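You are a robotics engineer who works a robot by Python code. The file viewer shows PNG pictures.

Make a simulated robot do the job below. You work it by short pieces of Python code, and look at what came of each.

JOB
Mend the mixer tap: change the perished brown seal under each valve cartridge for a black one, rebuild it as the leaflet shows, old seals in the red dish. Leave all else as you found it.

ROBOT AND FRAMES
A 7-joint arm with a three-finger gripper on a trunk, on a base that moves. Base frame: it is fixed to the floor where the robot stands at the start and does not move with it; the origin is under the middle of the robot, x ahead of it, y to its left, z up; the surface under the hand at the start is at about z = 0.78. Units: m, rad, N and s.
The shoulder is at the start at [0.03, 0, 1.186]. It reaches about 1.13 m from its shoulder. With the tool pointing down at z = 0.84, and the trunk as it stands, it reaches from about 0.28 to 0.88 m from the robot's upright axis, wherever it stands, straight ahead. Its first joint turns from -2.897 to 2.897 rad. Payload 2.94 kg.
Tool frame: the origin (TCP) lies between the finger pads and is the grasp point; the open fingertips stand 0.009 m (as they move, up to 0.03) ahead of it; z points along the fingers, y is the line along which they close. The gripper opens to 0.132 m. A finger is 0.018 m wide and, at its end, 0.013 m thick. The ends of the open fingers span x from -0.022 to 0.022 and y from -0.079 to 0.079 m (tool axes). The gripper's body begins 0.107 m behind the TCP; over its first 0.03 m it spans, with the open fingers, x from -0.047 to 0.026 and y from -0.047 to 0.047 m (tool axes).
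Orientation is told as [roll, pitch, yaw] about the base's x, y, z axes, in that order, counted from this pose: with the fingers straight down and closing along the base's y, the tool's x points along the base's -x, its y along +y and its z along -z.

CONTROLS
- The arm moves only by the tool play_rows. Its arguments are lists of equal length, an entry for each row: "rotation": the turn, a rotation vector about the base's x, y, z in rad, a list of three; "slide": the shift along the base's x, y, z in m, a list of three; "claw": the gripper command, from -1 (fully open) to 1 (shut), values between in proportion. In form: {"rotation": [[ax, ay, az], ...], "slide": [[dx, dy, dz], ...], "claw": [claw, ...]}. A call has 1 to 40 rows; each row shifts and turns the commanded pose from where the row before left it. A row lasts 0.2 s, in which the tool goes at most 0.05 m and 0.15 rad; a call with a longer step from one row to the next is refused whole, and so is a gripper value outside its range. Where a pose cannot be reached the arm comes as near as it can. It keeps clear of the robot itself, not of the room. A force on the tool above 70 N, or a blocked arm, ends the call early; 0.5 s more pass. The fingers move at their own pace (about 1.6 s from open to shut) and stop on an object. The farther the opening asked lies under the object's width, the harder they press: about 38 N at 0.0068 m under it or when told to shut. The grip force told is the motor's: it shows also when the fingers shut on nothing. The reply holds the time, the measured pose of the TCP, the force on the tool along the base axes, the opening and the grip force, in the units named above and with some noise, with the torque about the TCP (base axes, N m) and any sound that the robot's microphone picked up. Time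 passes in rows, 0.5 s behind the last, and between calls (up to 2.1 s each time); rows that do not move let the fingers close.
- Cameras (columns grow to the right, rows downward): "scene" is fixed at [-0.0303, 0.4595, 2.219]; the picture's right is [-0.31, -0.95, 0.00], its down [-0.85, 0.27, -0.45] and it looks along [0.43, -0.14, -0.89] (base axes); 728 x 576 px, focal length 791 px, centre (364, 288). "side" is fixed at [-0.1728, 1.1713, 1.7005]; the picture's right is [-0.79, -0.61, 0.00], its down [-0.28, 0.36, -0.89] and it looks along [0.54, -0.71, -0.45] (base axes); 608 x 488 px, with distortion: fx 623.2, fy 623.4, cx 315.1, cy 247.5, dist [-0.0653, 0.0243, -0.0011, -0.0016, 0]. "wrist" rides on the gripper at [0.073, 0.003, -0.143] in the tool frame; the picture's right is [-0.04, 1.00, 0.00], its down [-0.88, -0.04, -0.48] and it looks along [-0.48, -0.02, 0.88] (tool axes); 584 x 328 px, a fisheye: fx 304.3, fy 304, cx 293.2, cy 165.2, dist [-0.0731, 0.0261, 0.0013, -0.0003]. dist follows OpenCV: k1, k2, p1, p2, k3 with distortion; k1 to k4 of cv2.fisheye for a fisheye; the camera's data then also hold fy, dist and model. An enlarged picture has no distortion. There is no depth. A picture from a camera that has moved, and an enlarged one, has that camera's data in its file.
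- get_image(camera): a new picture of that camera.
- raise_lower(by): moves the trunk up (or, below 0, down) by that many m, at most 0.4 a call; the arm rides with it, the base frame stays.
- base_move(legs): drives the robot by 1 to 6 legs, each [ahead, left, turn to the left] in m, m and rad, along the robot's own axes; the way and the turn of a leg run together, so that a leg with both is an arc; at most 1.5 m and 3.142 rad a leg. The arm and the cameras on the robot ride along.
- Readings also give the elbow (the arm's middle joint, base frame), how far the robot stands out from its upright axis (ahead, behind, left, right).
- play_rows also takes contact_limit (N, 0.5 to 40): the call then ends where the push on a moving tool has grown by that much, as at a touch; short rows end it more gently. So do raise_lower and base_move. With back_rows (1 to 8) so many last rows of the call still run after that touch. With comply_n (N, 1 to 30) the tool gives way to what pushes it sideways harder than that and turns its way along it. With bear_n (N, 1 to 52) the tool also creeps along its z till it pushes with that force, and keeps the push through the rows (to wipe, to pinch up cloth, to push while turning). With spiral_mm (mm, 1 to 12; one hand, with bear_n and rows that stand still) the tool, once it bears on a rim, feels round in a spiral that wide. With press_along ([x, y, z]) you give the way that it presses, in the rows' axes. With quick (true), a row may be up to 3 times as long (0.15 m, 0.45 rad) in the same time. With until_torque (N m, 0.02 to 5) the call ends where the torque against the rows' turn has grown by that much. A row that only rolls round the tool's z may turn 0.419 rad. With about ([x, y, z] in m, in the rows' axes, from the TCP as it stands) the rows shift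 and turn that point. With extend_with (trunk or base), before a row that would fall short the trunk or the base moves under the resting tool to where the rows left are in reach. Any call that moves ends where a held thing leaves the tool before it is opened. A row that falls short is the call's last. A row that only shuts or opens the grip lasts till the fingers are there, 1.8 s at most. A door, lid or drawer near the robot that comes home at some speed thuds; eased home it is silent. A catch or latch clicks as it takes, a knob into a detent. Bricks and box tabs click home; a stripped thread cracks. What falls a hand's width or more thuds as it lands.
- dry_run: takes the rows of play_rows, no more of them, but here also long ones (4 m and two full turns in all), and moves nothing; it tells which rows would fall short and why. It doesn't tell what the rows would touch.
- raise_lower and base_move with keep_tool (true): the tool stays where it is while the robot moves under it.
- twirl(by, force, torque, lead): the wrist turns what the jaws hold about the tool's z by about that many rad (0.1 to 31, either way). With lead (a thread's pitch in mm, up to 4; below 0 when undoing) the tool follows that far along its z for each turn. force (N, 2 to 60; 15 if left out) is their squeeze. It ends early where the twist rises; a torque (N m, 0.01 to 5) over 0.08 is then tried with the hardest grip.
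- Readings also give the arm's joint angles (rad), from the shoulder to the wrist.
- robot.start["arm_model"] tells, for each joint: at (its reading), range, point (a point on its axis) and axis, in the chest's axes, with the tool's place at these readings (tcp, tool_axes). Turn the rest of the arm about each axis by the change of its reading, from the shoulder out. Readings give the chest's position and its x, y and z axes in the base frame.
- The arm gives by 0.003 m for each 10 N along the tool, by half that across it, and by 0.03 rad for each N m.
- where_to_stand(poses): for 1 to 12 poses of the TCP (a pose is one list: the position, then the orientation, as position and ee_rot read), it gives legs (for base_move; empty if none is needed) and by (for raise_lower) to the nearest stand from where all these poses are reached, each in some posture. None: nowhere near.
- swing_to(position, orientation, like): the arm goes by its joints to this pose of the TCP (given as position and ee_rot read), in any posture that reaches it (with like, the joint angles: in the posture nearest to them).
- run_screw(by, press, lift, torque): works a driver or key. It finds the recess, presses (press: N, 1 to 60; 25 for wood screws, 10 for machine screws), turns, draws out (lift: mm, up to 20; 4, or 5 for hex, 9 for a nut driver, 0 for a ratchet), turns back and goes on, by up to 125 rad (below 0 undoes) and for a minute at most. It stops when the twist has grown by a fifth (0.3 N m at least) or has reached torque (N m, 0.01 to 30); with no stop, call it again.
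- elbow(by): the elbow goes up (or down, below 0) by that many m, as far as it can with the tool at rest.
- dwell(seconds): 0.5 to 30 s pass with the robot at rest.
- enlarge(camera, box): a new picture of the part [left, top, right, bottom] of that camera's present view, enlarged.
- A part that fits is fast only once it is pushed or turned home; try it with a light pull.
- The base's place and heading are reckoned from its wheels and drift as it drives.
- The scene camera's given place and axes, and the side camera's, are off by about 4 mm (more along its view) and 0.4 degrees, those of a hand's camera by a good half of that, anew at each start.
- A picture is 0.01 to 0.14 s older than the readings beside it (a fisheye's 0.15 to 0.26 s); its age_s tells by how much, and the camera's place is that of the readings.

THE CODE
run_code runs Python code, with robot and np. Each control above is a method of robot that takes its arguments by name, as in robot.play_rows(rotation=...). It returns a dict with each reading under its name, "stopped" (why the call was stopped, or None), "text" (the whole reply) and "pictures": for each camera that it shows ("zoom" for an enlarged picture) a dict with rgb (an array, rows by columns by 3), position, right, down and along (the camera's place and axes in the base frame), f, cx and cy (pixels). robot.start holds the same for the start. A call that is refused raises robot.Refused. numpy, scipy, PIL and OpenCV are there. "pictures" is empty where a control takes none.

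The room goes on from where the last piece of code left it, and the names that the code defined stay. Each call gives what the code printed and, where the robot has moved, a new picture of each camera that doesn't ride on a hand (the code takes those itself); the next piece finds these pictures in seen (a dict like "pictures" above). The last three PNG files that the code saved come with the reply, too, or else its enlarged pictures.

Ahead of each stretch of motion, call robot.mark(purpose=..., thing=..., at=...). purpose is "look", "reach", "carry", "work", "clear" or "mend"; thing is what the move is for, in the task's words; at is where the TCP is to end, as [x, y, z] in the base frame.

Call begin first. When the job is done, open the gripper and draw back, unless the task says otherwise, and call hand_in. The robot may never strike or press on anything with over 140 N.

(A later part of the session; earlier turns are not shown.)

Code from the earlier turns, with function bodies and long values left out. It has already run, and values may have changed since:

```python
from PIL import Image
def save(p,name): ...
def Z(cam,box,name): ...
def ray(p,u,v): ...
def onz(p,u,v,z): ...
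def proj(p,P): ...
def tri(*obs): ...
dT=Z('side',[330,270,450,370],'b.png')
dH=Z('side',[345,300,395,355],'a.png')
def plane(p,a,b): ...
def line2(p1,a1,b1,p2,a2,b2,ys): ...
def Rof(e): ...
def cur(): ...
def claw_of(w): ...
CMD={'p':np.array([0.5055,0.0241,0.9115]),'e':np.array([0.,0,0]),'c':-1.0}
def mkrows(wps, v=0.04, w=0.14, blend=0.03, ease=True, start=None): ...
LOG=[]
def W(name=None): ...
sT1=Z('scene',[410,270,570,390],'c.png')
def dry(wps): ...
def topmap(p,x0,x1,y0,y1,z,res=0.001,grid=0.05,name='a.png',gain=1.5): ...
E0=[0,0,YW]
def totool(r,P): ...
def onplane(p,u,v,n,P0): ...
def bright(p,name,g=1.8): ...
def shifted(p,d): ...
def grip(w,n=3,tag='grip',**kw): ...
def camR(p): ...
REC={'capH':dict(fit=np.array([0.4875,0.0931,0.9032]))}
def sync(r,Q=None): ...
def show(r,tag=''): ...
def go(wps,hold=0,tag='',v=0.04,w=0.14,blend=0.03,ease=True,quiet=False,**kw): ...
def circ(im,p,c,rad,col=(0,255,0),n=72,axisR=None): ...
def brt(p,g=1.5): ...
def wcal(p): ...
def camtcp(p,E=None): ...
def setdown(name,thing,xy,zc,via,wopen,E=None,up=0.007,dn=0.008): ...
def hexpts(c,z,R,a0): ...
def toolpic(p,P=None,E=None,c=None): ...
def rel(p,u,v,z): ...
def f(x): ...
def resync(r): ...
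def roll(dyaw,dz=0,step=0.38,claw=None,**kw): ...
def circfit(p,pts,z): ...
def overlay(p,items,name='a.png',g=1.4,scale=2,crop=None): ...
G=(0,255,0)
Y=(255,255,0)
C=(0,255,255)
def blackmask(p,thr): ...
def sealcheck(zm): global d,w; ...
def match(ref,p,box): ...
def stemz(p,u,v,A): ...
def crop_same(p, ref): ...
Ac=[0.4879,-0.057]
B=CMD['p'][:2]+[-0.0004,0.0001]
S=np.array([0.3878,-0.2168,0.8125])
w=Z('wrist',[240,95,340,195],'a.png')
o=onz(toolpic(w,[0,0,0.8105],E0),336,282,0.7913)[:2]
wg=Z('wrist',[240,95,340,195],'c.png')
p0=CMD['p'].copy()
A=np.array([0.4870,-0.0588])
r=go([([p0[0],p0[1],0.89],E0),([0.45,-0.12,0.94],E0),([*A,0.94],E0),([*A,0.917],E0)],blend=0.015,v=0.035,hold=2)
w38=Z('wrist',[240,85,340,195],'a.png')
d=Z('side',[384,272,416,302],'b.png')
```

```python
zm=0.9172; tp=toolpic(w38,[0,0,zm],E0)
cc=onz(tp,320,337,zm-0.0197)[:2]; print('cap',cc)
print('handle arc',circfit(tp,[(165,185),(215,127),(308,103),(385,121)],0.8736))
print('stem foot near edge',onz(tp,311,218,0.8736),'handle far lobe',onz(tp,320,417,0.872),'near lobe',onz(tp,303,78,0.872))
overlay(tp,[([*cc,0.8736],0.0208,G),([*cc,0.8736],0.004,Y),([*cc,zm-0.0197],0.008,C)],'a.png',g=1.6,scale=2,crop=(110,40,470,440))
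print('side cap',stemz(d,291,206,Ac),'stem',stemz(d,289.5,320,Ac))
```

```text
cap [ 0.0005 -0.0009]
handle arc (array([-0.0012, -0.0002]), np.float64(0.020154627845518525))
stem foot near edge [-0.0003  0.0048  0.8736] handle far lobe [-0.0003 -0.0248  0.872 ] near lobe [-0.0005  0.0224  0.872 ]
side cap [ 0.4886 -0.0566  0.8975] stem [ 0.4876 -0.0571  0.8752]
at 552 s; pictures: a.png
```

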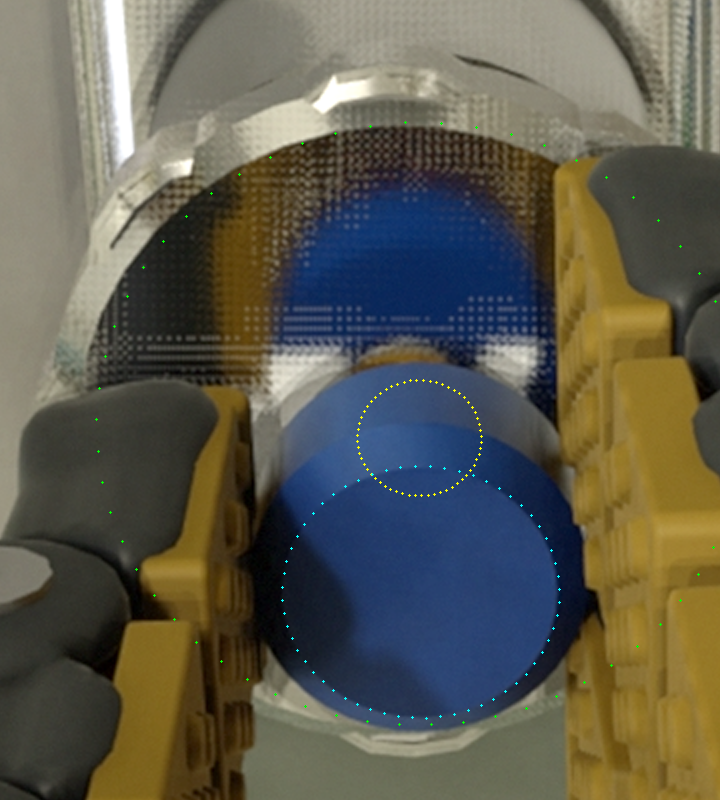

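```python
r=go([(CMD['p']+[-0.0009,0.0,-0.003],E0)],v=0.0015,ease=False,hold=1,contact_limit=4)
zm=0.5*(r['position'][2]+CMD['p'][2])
w=Z('wrist',[240,85,340,195],'a.png'); d=Z('side',[384,272,416,302],'b.png'); bright(d,'b.png',1.6)
tp=toolpic(w,[0,0,zm],E0)
overlay(tp,[([*cc,0.8736],0.0205,G),([*cc,0.8736],0.004,Y),([*cc,zm-0.0197],0.008,C)],'a.png',g=1.6,scale=2,crop=(110,40,470,440))
```

```text
t 553.1 p [ 0.4863 -0.0571  0.9128] d [ 0.2  1.7 -1.2] e [ 0.002 -0.001 -1.568] F [0.6, -0.1, 0.1] T [0.02, -0.02, -0.01] w 0.0191 g 22.7 []
at 553 s; pictures: scene, side, b.png, a.png
```

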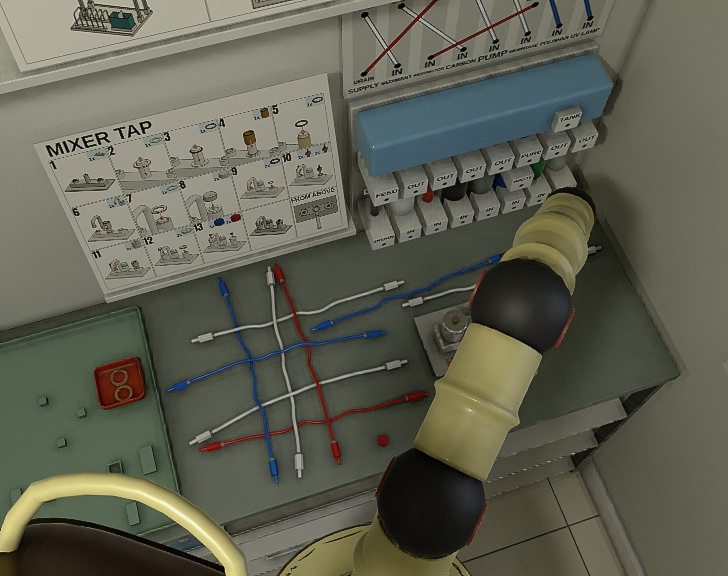

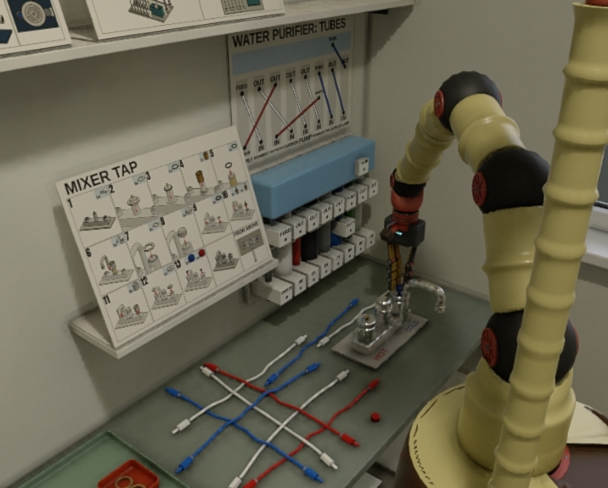

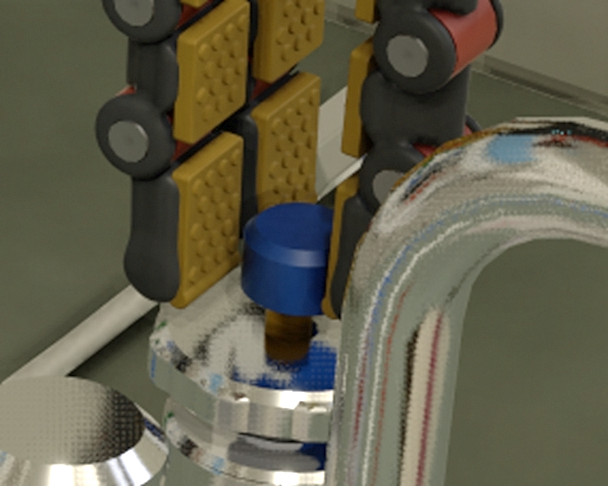

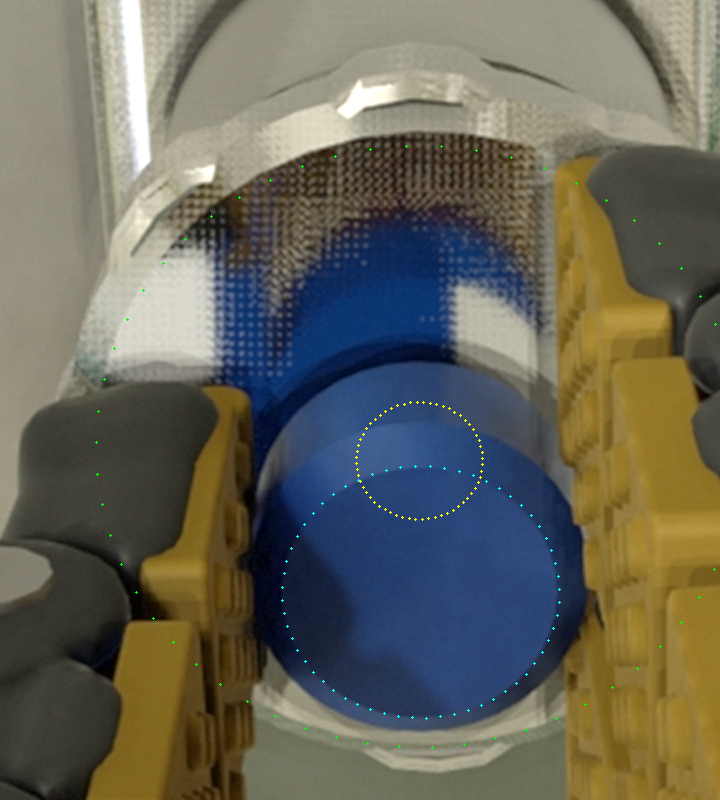

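```python
robot.mark(purpose='work',thing='blue cap',at=[0.4864,-0.0581,0.9045])
B=CMD['p'][:2]+[0.0003,0.0007]
r=go([([*B,CMD['p'][2]-0.0004],E0),([*B,0.898],E0)],v=0.0012,blend=0,ease=False,contact_limit=16); print(r['text'])
w=Z('wrist',[240,95,340,195],'a.png'); bright(w,'a.png'); d=Z('side',[378,272,422,316],'b.png'); bright(d,'b.png',1.5)
```

```text
t 556.5 p [ 0.4873 -0.0573  0.9061] d [0.9 0.8 0. ] e [-0.004  0.    -1.568] F [-0.1, 1.5, 0.3] T [0.04, 0.13, 0.01] w 0.0188 g 21.9 ['heard: snap'] STOP stopped in row 14: the force on the tool changed by as much as was asked; the commanded pose now lies on the row's line, as far along as the tool got
time_s: 556.5
position: [0.4873, -0.0573, 0.9061]
ee_rot: [-0.004, 0.0, -1.568]
wrist_force: [-0.1, 1.5, 0.3]
ft_torque: [0.04, 0.13, 0.01]
width: 0.0188
finger_force: 21.9
joint angles: [0.789, 0.588, 0.51, 1.257, -0.002, 0.784, 0.778]
elbow: [0.2587, 0.1754, 1.4417]
joints allow a turn about the tool's z of: [2.094, -3.665]
trunk travel left (down, up): [-0.253, 0.287]
robot x, y, heading: [-0.0094, 0.4162, 0.004]
stands out: [0.568, 0.292, 0.27, 0.54]
chest position: [-0.0088, 0.4149, 1.1886]
chest axes: [[1.0, -0.0007, -0.0042], [0.0007, 1.0, 0.0024], [0.0042, -0.0024, 1.0]]
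heard: snap
stopped in row 14: the force on the tool changed by as much as was asked; the commanded pose now lies on the row's line, as far along as the tool got
at 556 s; pictures: scene, side, a.png, b.png
```

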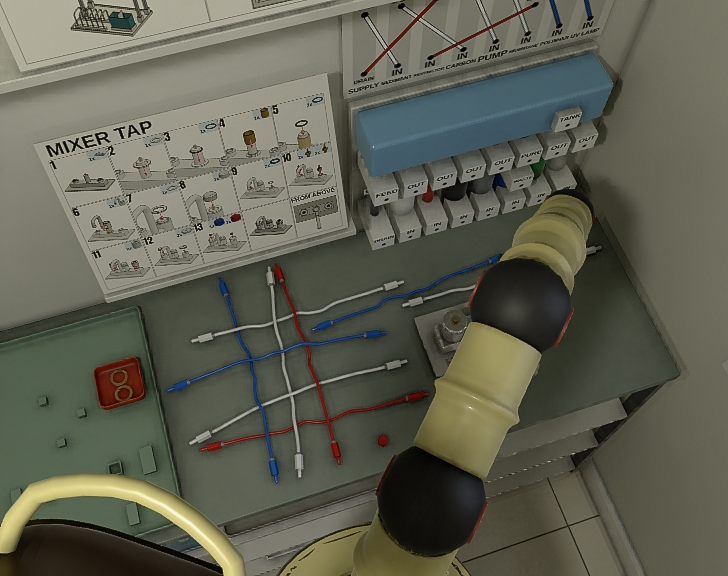

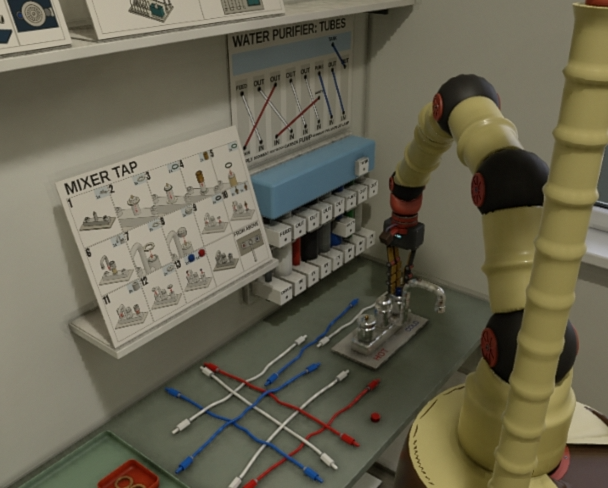

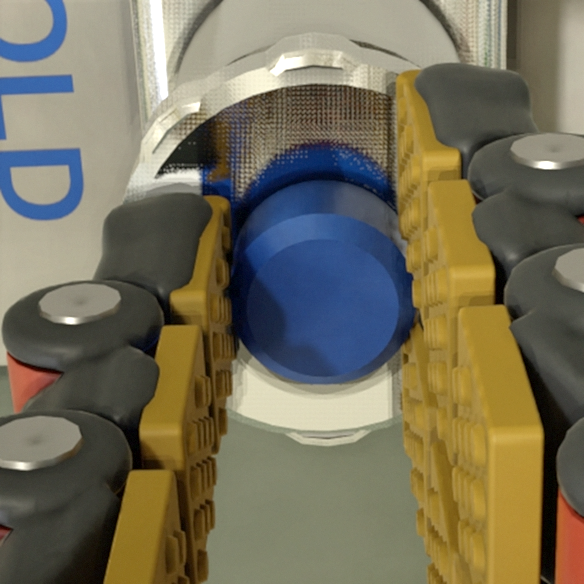

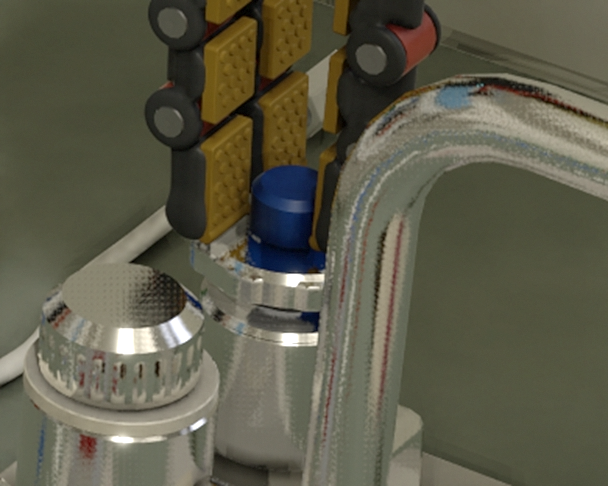

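```python
z0=CMD['p'][2]
r=go([(CMD['p']+[0,0,0.0025],E0)],v=0.0003,ease=False,contact_limit=2.0,tag='pull')
held=bool(r['stopped']) and 'pop' not in r['text']; print(held)
d=Z('side',[378,272,422,316],'b.png'); bright(d,'b.png',1.5)
if held:
    robot.mark(purpose='clear',thing='blue cap',at=[*CMD['p'][:2],0.95])
    r=grip(0.031,n=1,tag='open')
    p0=CMD['p'].copy(); S=np.array([0.3350,0.2838,0.8125])
    robot.mark(purpose='reach',thing='red cap',at=list(S))
    r=go([([p0[0],p0[1],0.955],E0),([0.50,0.02,0.96],E0),([0.48,0.125,0.95],E0),([S[0],S[1],0.885],E0),(S,E0)],blend=0.03,v=0.04,hold=1)
    w=Z('wrist',[240,95,340,195],'a.png'); bright(w,'a.png')
    d=Z('side',[378,272,422,316],'c.png'); bright(d,'c.png',1.5)
```

```text
pull t 558.5 p [ 0.4873 -0.0573  0.9061] d [0.9 0.8 0. ] e [-0.001 -0.001 -1.567] F [-0.9, 0.0, 0.2] T [0.0, 0.1, 0.01] w 0.0188 g 21.3 [] STOP stopped in row 7: the force on the tool changed by as much as was asked; the commanded pose now lies on the row's line, as far along as the tool got
True
open t 559.2 p [ 0.4876 -0.0554  0.9057] d [ 1.2  2.7 -0.4] e [-0.005 -0.002 -1.567] F [0.1, 0.9, -0.7] T [0.05, 0.01, 0.02] w 0.0309 g 0.1 ['mean force: [0.09, -0.23, -0.41]'] 
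 t 563.3 p [0.3346 0.2841 0.8109] d [-0.4  0.3 -1.6] e [-0.003  0.    -1.568] F [0.2, 0.9, -0.1] T [0.01, 0.01, 0.02] w 0.0309 g 0.1 []
at 563 s; pictures: scene, side, b.png, a.png, c.png
```

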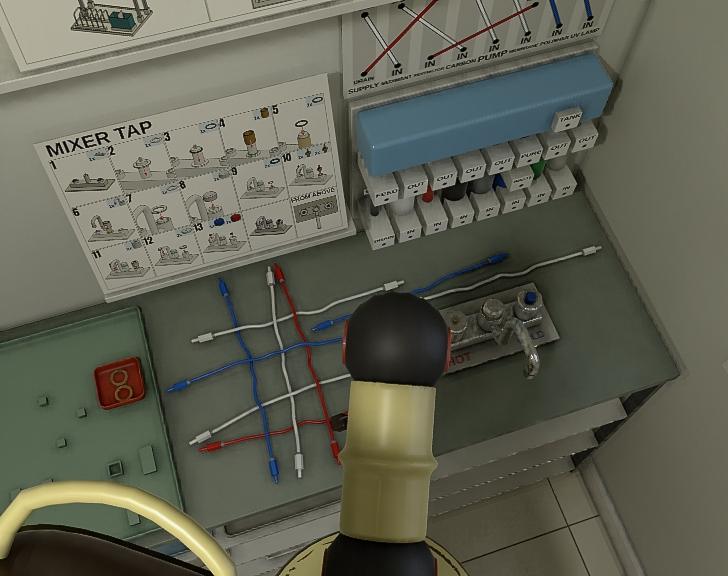

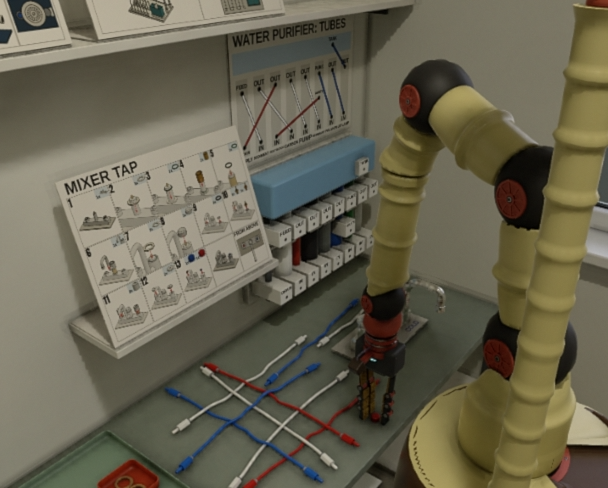

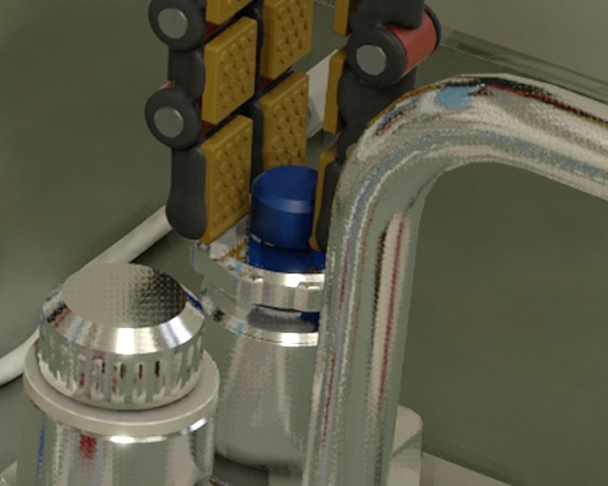

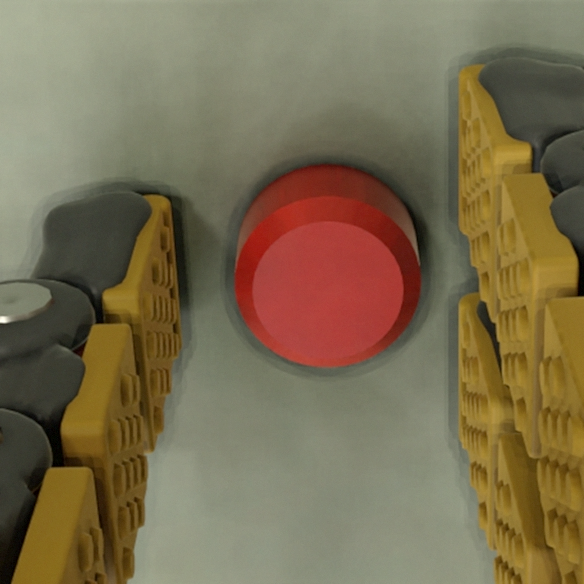

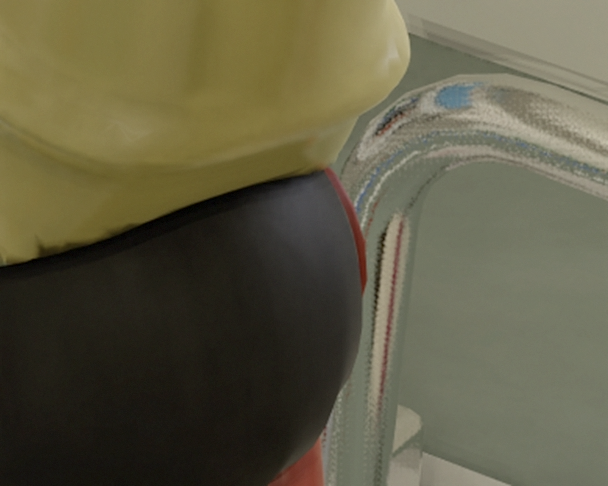

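```python
o=onz(toolpic(w,[0,0,0.811],E0),328,288,0.7913)[:2]; print(o)
r=go([(CMD['p']+[o[0]-0.0004,o[1]-0.0006,0.0003],E0,claw_of(0.026))],ease=False)
r=grip(0.0135,n=2); zg=r['position'][2]
wg=Z('wrist',[240,95,340,195],'c.png'); bright(wg,'c.png')
p0=CMD['p'].copy(); A=np.array([0.4868,0.0926])
robot.mark(purpose='carry',thing='red cap',at=[*A,0.906])
r=go([([p0[0],p0[1],0.885],E0),([0.465,0.12,0.94],E0),([*A,0.938],E0),([*A,0.916],E0)],blend=0.015,v=0.035,hold=2)
w39=Z('wrist',[240,85,340,195],'a.png'); bright(w39,'a.png',1.5); d=Z('side',[352,298,384,326],'b.png'); bright(d,'b.png',1.6)
```

```text
[0.0012 0.0017]
 t 564.2 p [0.3354 0.2858 0.8127] d [-0.4  0.9 -0.1] e [-0.004  0.    -1.568] F [0.7, 0.1, 0.5] T [0.02, -0.02, 0.01] w 0.0259 g 0.0 [] 
grip t 565.8 p [0.3353 0.2862 0.8126] d [-0.5  1.3 -0.2] e [-0.003  0.    -1.568] F [-0.3, 1.0, 0.0] T [-0.01, 0.0, 0.0] w 0.0189 g 22.1 ['mean force: [-0.03, -0.03, 0.18]'] 
 t 568.6 p [0.4873 0.0927 0.9144] d [ 0.5  0.1 -1.6] e [-0.003  0.    -1.568] F [-0.4, 0.5, -0.2] T [0.02, 0.01, 0.01] w 0.0189 g 22.1 ['mean force: [-0.29, 0.15, -0.38]']
at 569 s; pictures: scene, side, c.png, a.png, b.png
```

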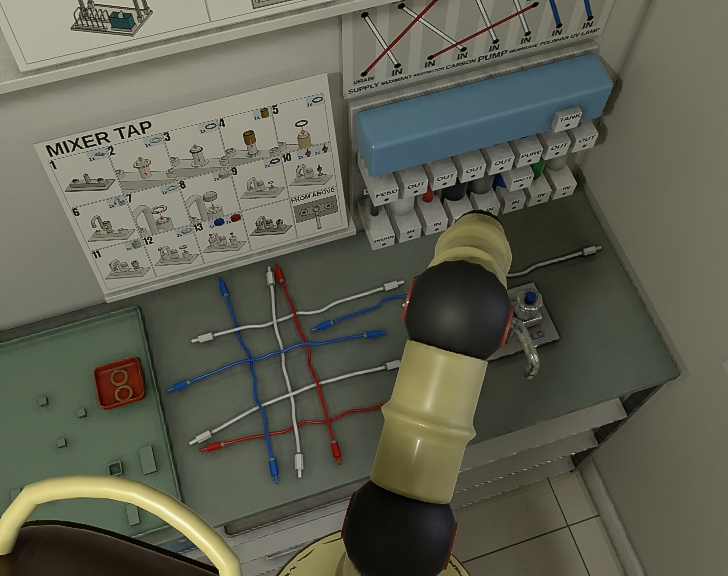

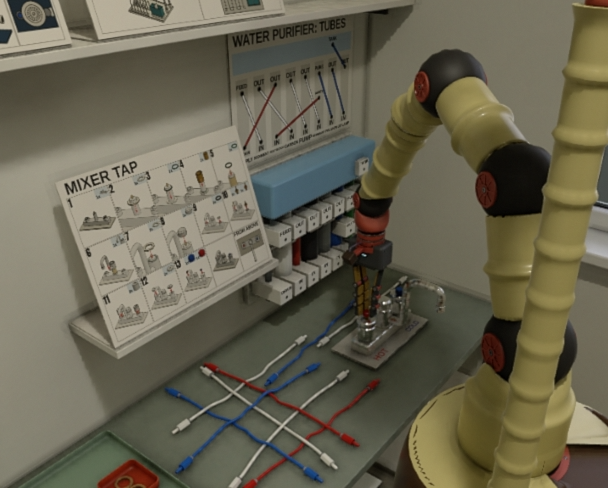

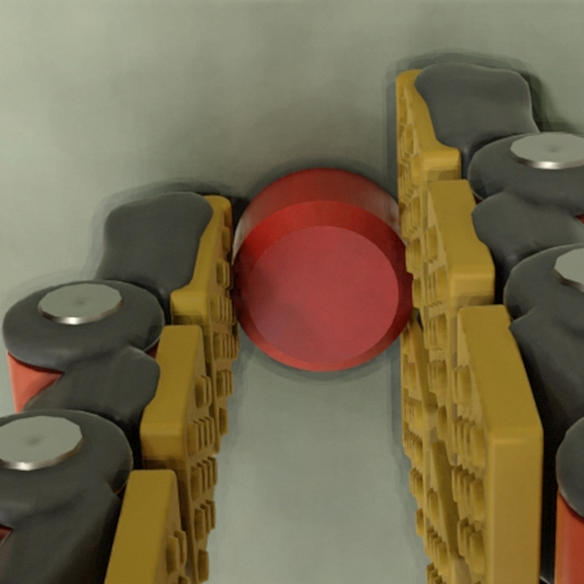

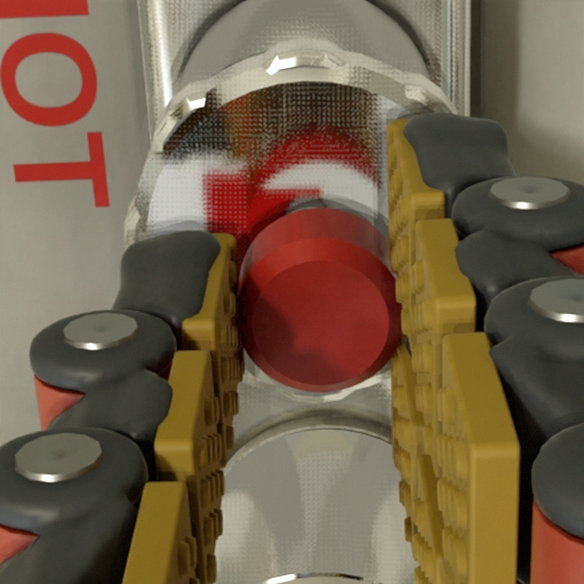

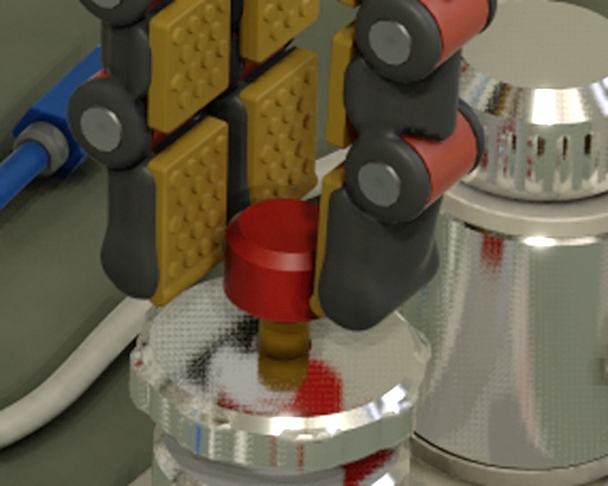

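```python
zm=0.9145; tp=toolpic(w39,[0,0,zm],E0)
cc=onz(tp,320,323,zm-0.021)[:2]; print('cap',cc)
print('far lobe',onz(tp,317,400,0.872),'near lobe',onz(tp,300,58,0.872))
overlay(tp,[([*cc,0.8736],0.0205,G),([*cc,0.8736],0.004,Y),([*cc,zm-0.021],0.008,C)],'a.png',g=1.6,scale=2,crop=(110,30,470,430))
```

```text
cap [0.0006 0.0003]
far lobe [-0.0006 -0.0208  0.872 ] near lobe [-0.0007  0.0256  0.872 ]
at 569 s; pictures: a.png
```

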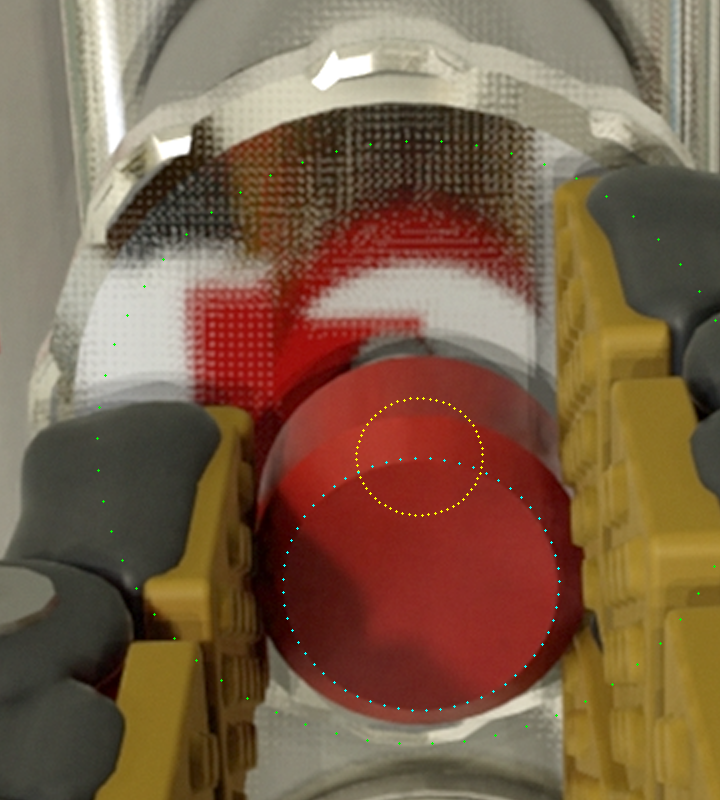

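```python
r=go([(CMD['p']+[-0.0012,0.0016,0.0],E0)],v=0.001,ease=False,hold=1)
zm=0.5*(r['position'][2]+0.9145)
w=Z('wrist',[240,85,340,195],'a.png'); d=Z('side',[352,298,384,326],'b.png'); bright(d,'b.png',1.6)
tp=toolpic(w,[0,0,zm],E0)
overlay(tp,[([*cc,0.8736],0.0205,G),([*cc,0.8736],0.004,Y),([*cc,zm-0.021],0.008,C)],'a.png',g=1.6,scale=2,crop=(110,30,470,430))
```

```text
t 570.1 p [0.4842 0.0948 0.9154] d [-1.4  0.6 -0.6] e [-0.003  0.    -1.568] F [-0.4, 0.6, -0.5] T [0.02, -0.02, -0.05] w 0.0189 g 21.9 []
at 570 s; pictures: scene, side, b.png, a.png
```

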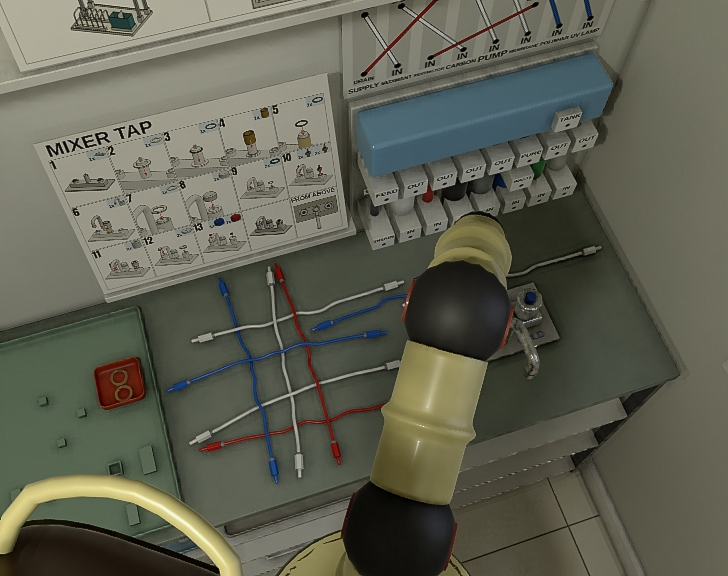

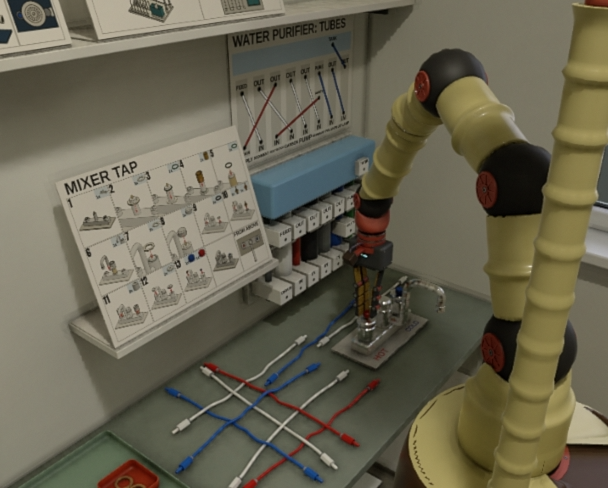

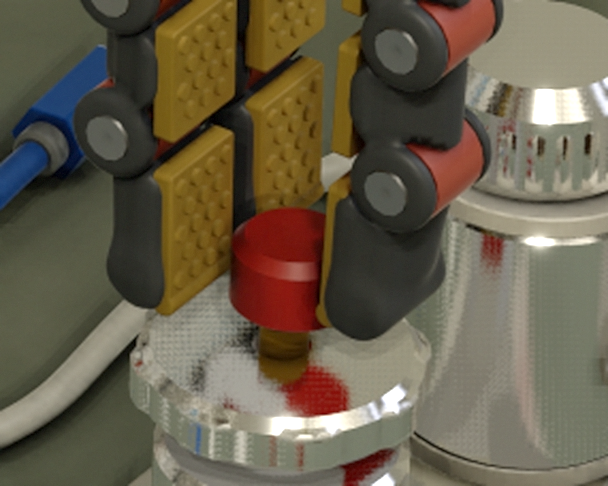

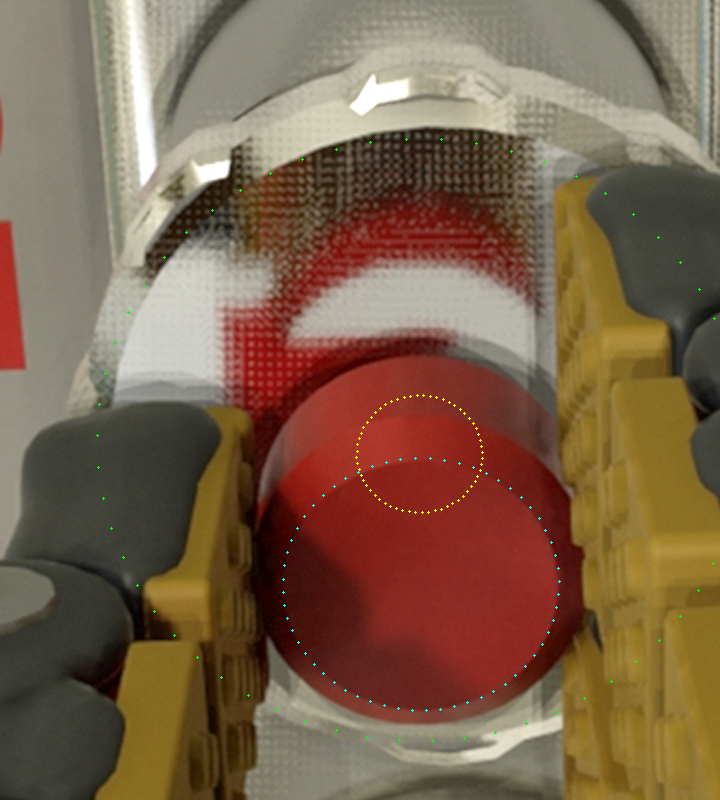

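```python
robot.mark(purpose='work',thing='red cap',at=[0.4864,0.0945,0.9065])
B=CMD['p'][:2]+[0.0008,0.0003]
r=go([([*B,CMD['p'][2]-0.0003],E0),([*B,0.9085],E0)],v=0.001,blend=0,ease=False,contact_limit=5)
d=Z('side',[352,298,384,326],'b.png'); bright(d,'b.png',1.6); w=Z('wrist',[240,95,340,195],'a.png'); bright(w,'a.png')
```

```text
t 572.2 p [0.4869 0.0952 0.9082] d [ 0.5  0.7 -0.3] e [-0.003  0.    -1.568] F [0.0, -0.3, -0.8] T [0.01, 0.0, 0.0] w 0.0189 g 21.4 []
at 572 s; pictures: scene, side, b.png, a.png
```

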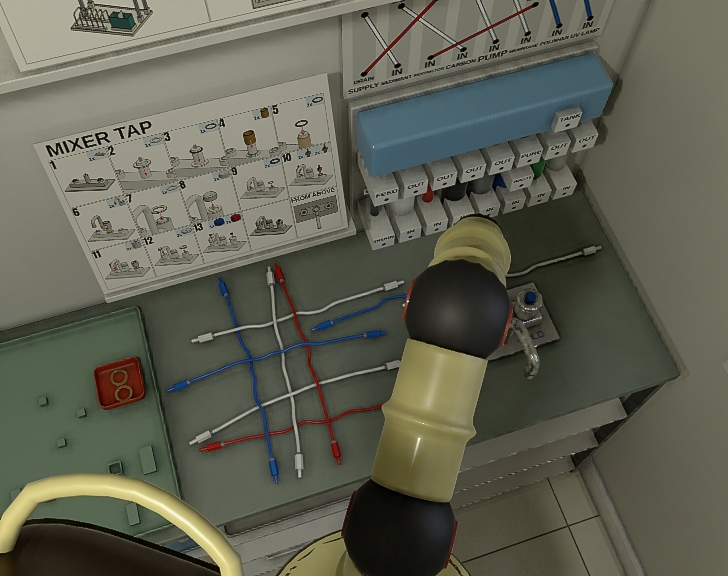

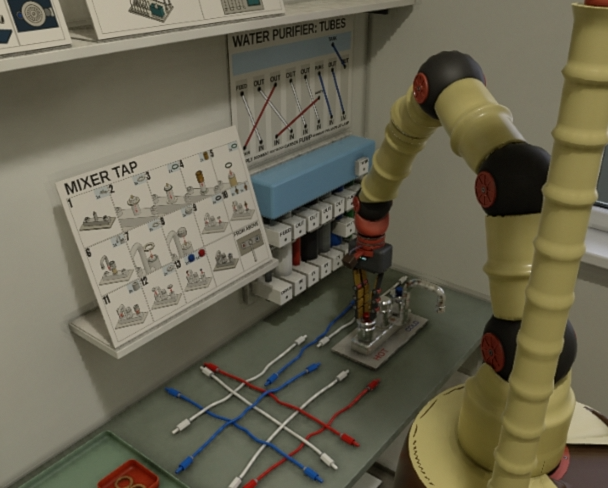

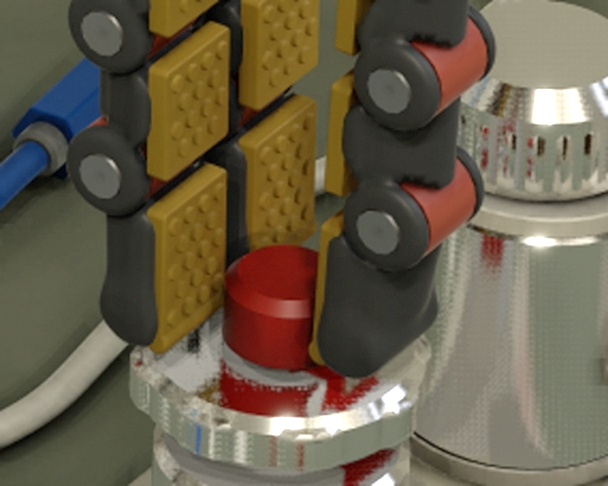

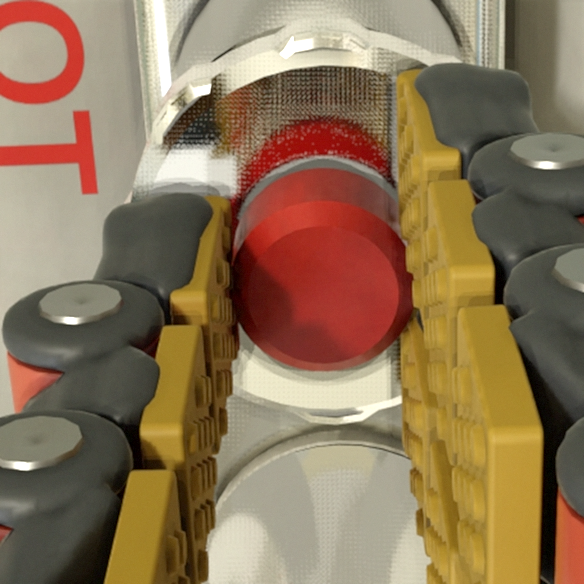

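```python
r=go([([*B,0.899],E0)],v=0.0012,blend=0,ease=False,contact_limit=16,tag='press')
snapped='snap' in r['text']; print(snapped)
if snapped:
    r=go([(CMD['p']+[0,0,0.0025],E0)],v=0.0003,ease=False,contact_limit=2.0,tag='pull')
d=Z('side',[352,298,384,326],'b.png'); bright(d,'b.png',1.6); w=Z('wrist',[240,95,340,195],'a.png'); bright(w,'a.png')
```

```text
press t 574.4 p [0.4883 0.0938 0.9069] d [ 1.9 -0.7  0. ] e [-0.007 -0.001 -1.569] F [-1.1, -1.0, 3.2] T [-0.04, 0.09, 0.03] w 0.0189 g 22.0 ['heard: snap'] STOP stopped in row 8: the force on the tool changed by as much as was asked; the commanded pose now lies on the row's line, as far along as the tool got
True
pull t 575.5 p [0.4881 0.0939 0.9069] d [ 1.7 -0.6  0. ] e [-0.002 -0.003 -1.569] F [1.4, -2.8, 0.9] T [-0.08, 0.01, 0.04] w 0.0189 g 22.1 [] STOP stopped in row 3: the force on the tool changed by as much as was asked; the commanded pose now lies on the row's line, as far along as the tool got
at 576 s; pictures: scene, side, b.png, a.png
```

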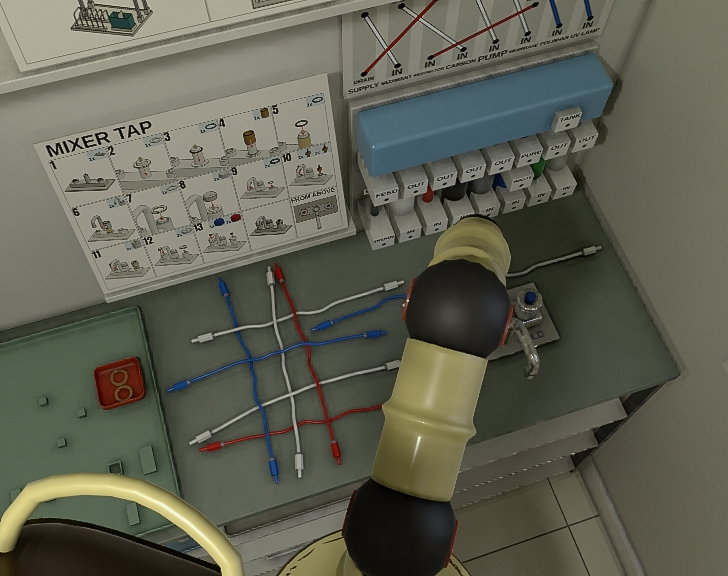

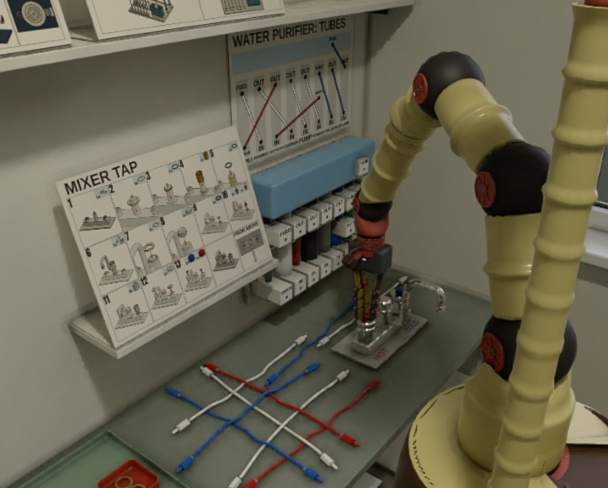

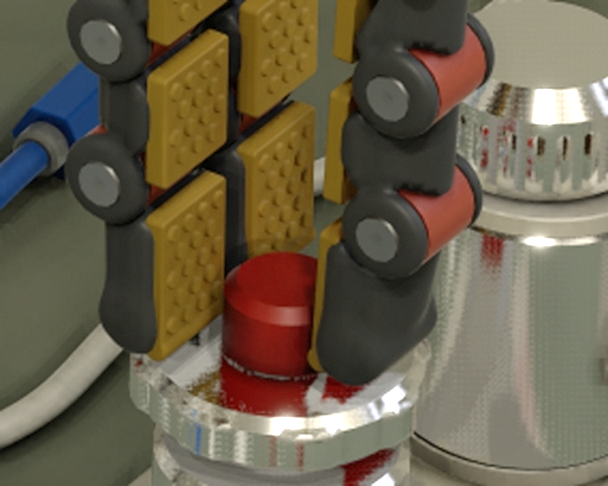

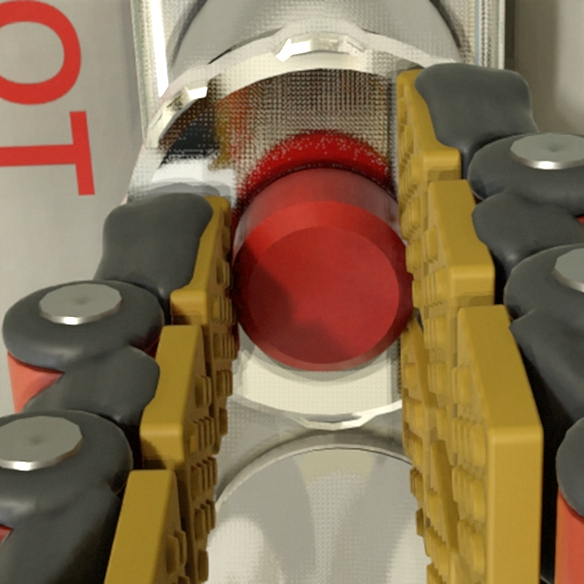

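```python
r=go([(CMD['p']+[0,0,0.0027],E0)],v=0.0003,ease=False,contact_limit=2.8,tag='pull')
held=bool(r['stopped']) and 'pop' not in r['text']; print(held)
if held:
    robot.mark(purpose='clear',thing='red cap',at=[0.45,0.33,1.03])
    r=grip(0.036,n=1,tag='open')
    p0=CMD['p'].copy()
    r=go([([p0[0],p0[1],0.965],E0,claw_of(0.06)),([0.45,0.33,1.03],E0,-1)],blend=0.03,v=0.035,hold=1)
sF=Z('scene',[410,270,570,390],'a.png'); dF=Z('side',[330,270,450,370],'b.png'); Z('scene',[85,345,160,420],'c.png');
```

```text
pull t 576.7 p [0.4881 0.094  0.9069] d [ 1.7 -0.5  0. ] e [-0.002 -0.005 -1.569] F [2.1, -3.1, -0.2] T [-0.1, 0.04, 0.01] w 0.0189 g 21.7 [] STOP stopped in row 3: the force on the tool changed by as much as was asked; the commanded pose now lies on the row's line, as far along as the tool got
True
open t 577.7 p [0.4852 0.0955 0.9064] d [-1.2  1.  -0.5] e [-0.004 -0.003 -1.569] F [0.4, 0.1, -0.3] T [0.02, 0.0, -0.01] w 0.0361 g 0.1 ['mean force: [0.85, -2.03, -0.21]'] 
 t 580.6 p [0.4518 0.3304 1.0306] d [1.8 0.4 0.6] e [-0.003  0.002 -1.571] F [1.2, 1.0, 0.2] T [0.0, 0.01, -0.02] w 0.1317 g 0.0 []
at 581 s; pictures: scene, side, a.png, b.png, c.png
```

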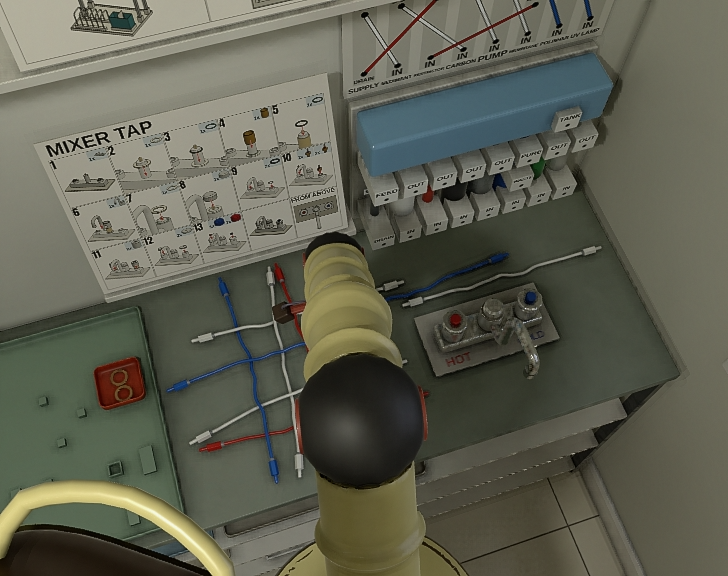

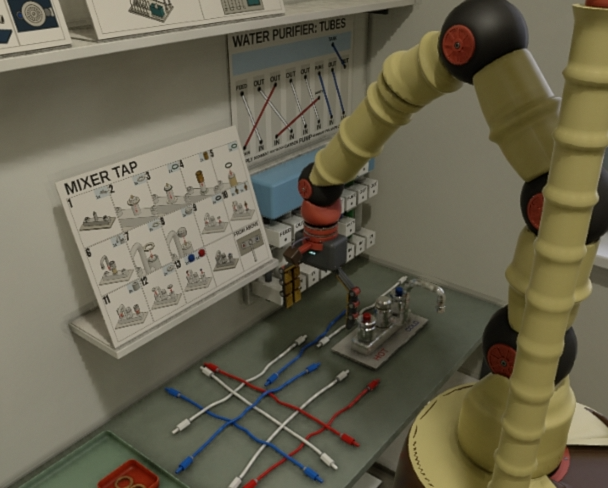

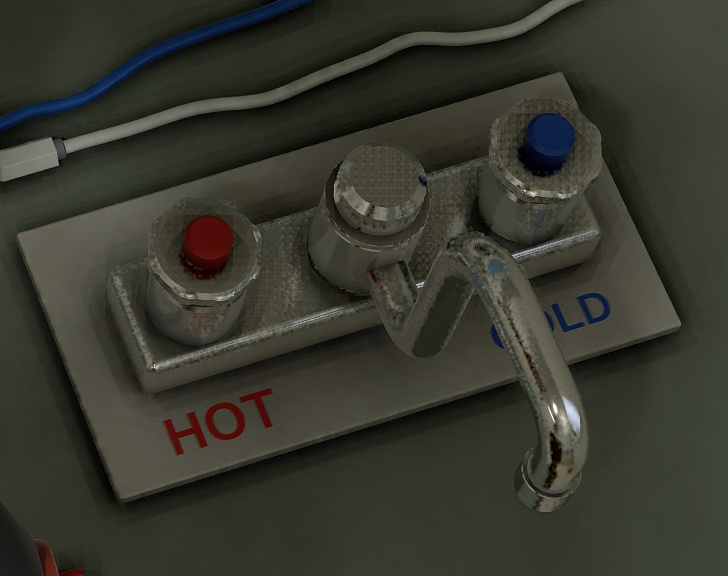

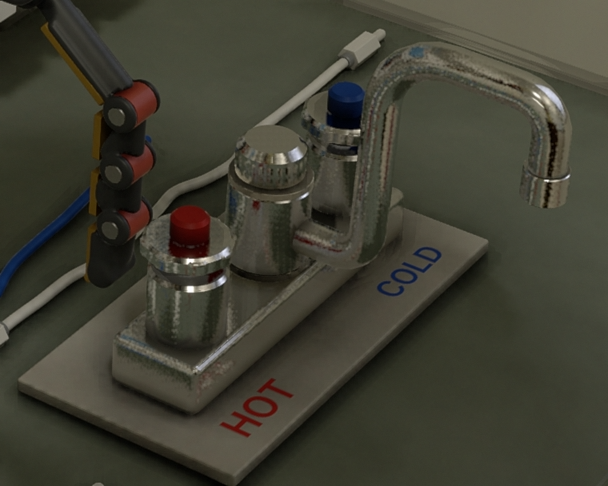

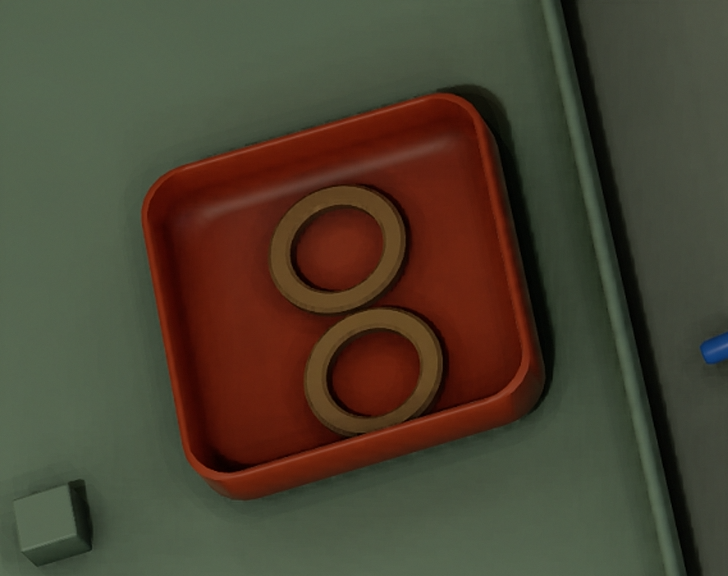

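```python
dHF=Z('side',[345,300,395,355],'a.png')
print('red cap',match(dH,dHF,(232,105,320,195)),'hot handle',match(dH,dHF,(186,170,362,240)))
print('blue cap',match(dT,dF,(322,76,368,125)),'spout',match(dT,dF,(480,60,580,215)))
print('scene red',match(sT1,sF,(178,208,240,272)),'blue',match(sT1,sF,(518,108,582,172)))
Image.fromarray(np.hstack([brt(dH),brt(dHF)])).save('a.png')
print([l for t in LOG for l in t.split('\n') if l.startswith('heard')])
```

```text
red cap (array([0, 0]), 0.9) hot handle (array([-1,  0]), 0.93)
blue cap (array([0, 0]), 0.95) spout (array([-5, -3]), 0.61)
scene red (array([0, 0]), 0.99) blue (array([0, 0]), 0.97)
['heard: pop', 'heard: pop', 'heard: snap', 'heard: snap']
at 581 s; pictures: a.png
```

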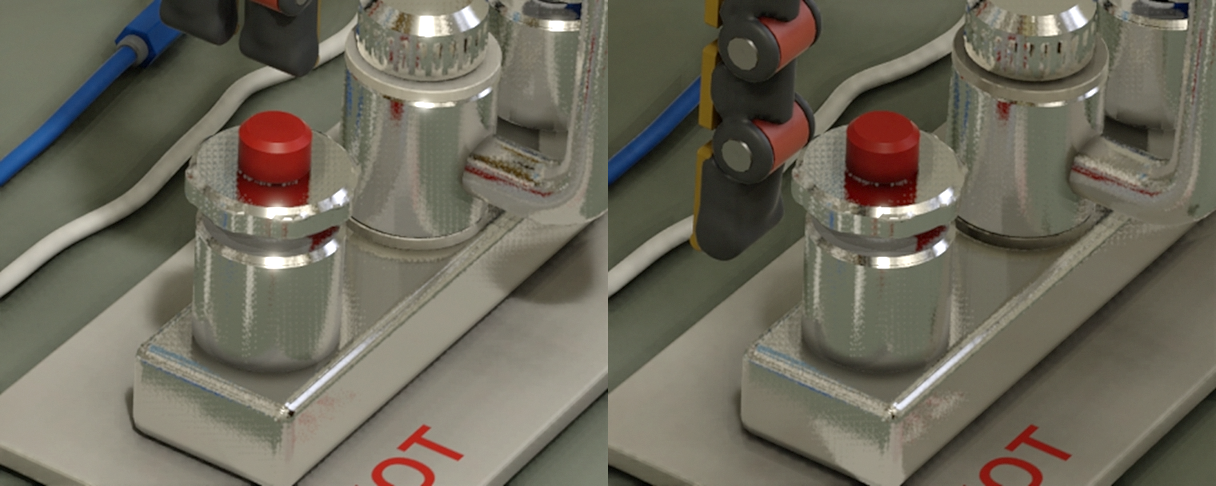

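Request:
hand_in()

```text
Handed in.
```

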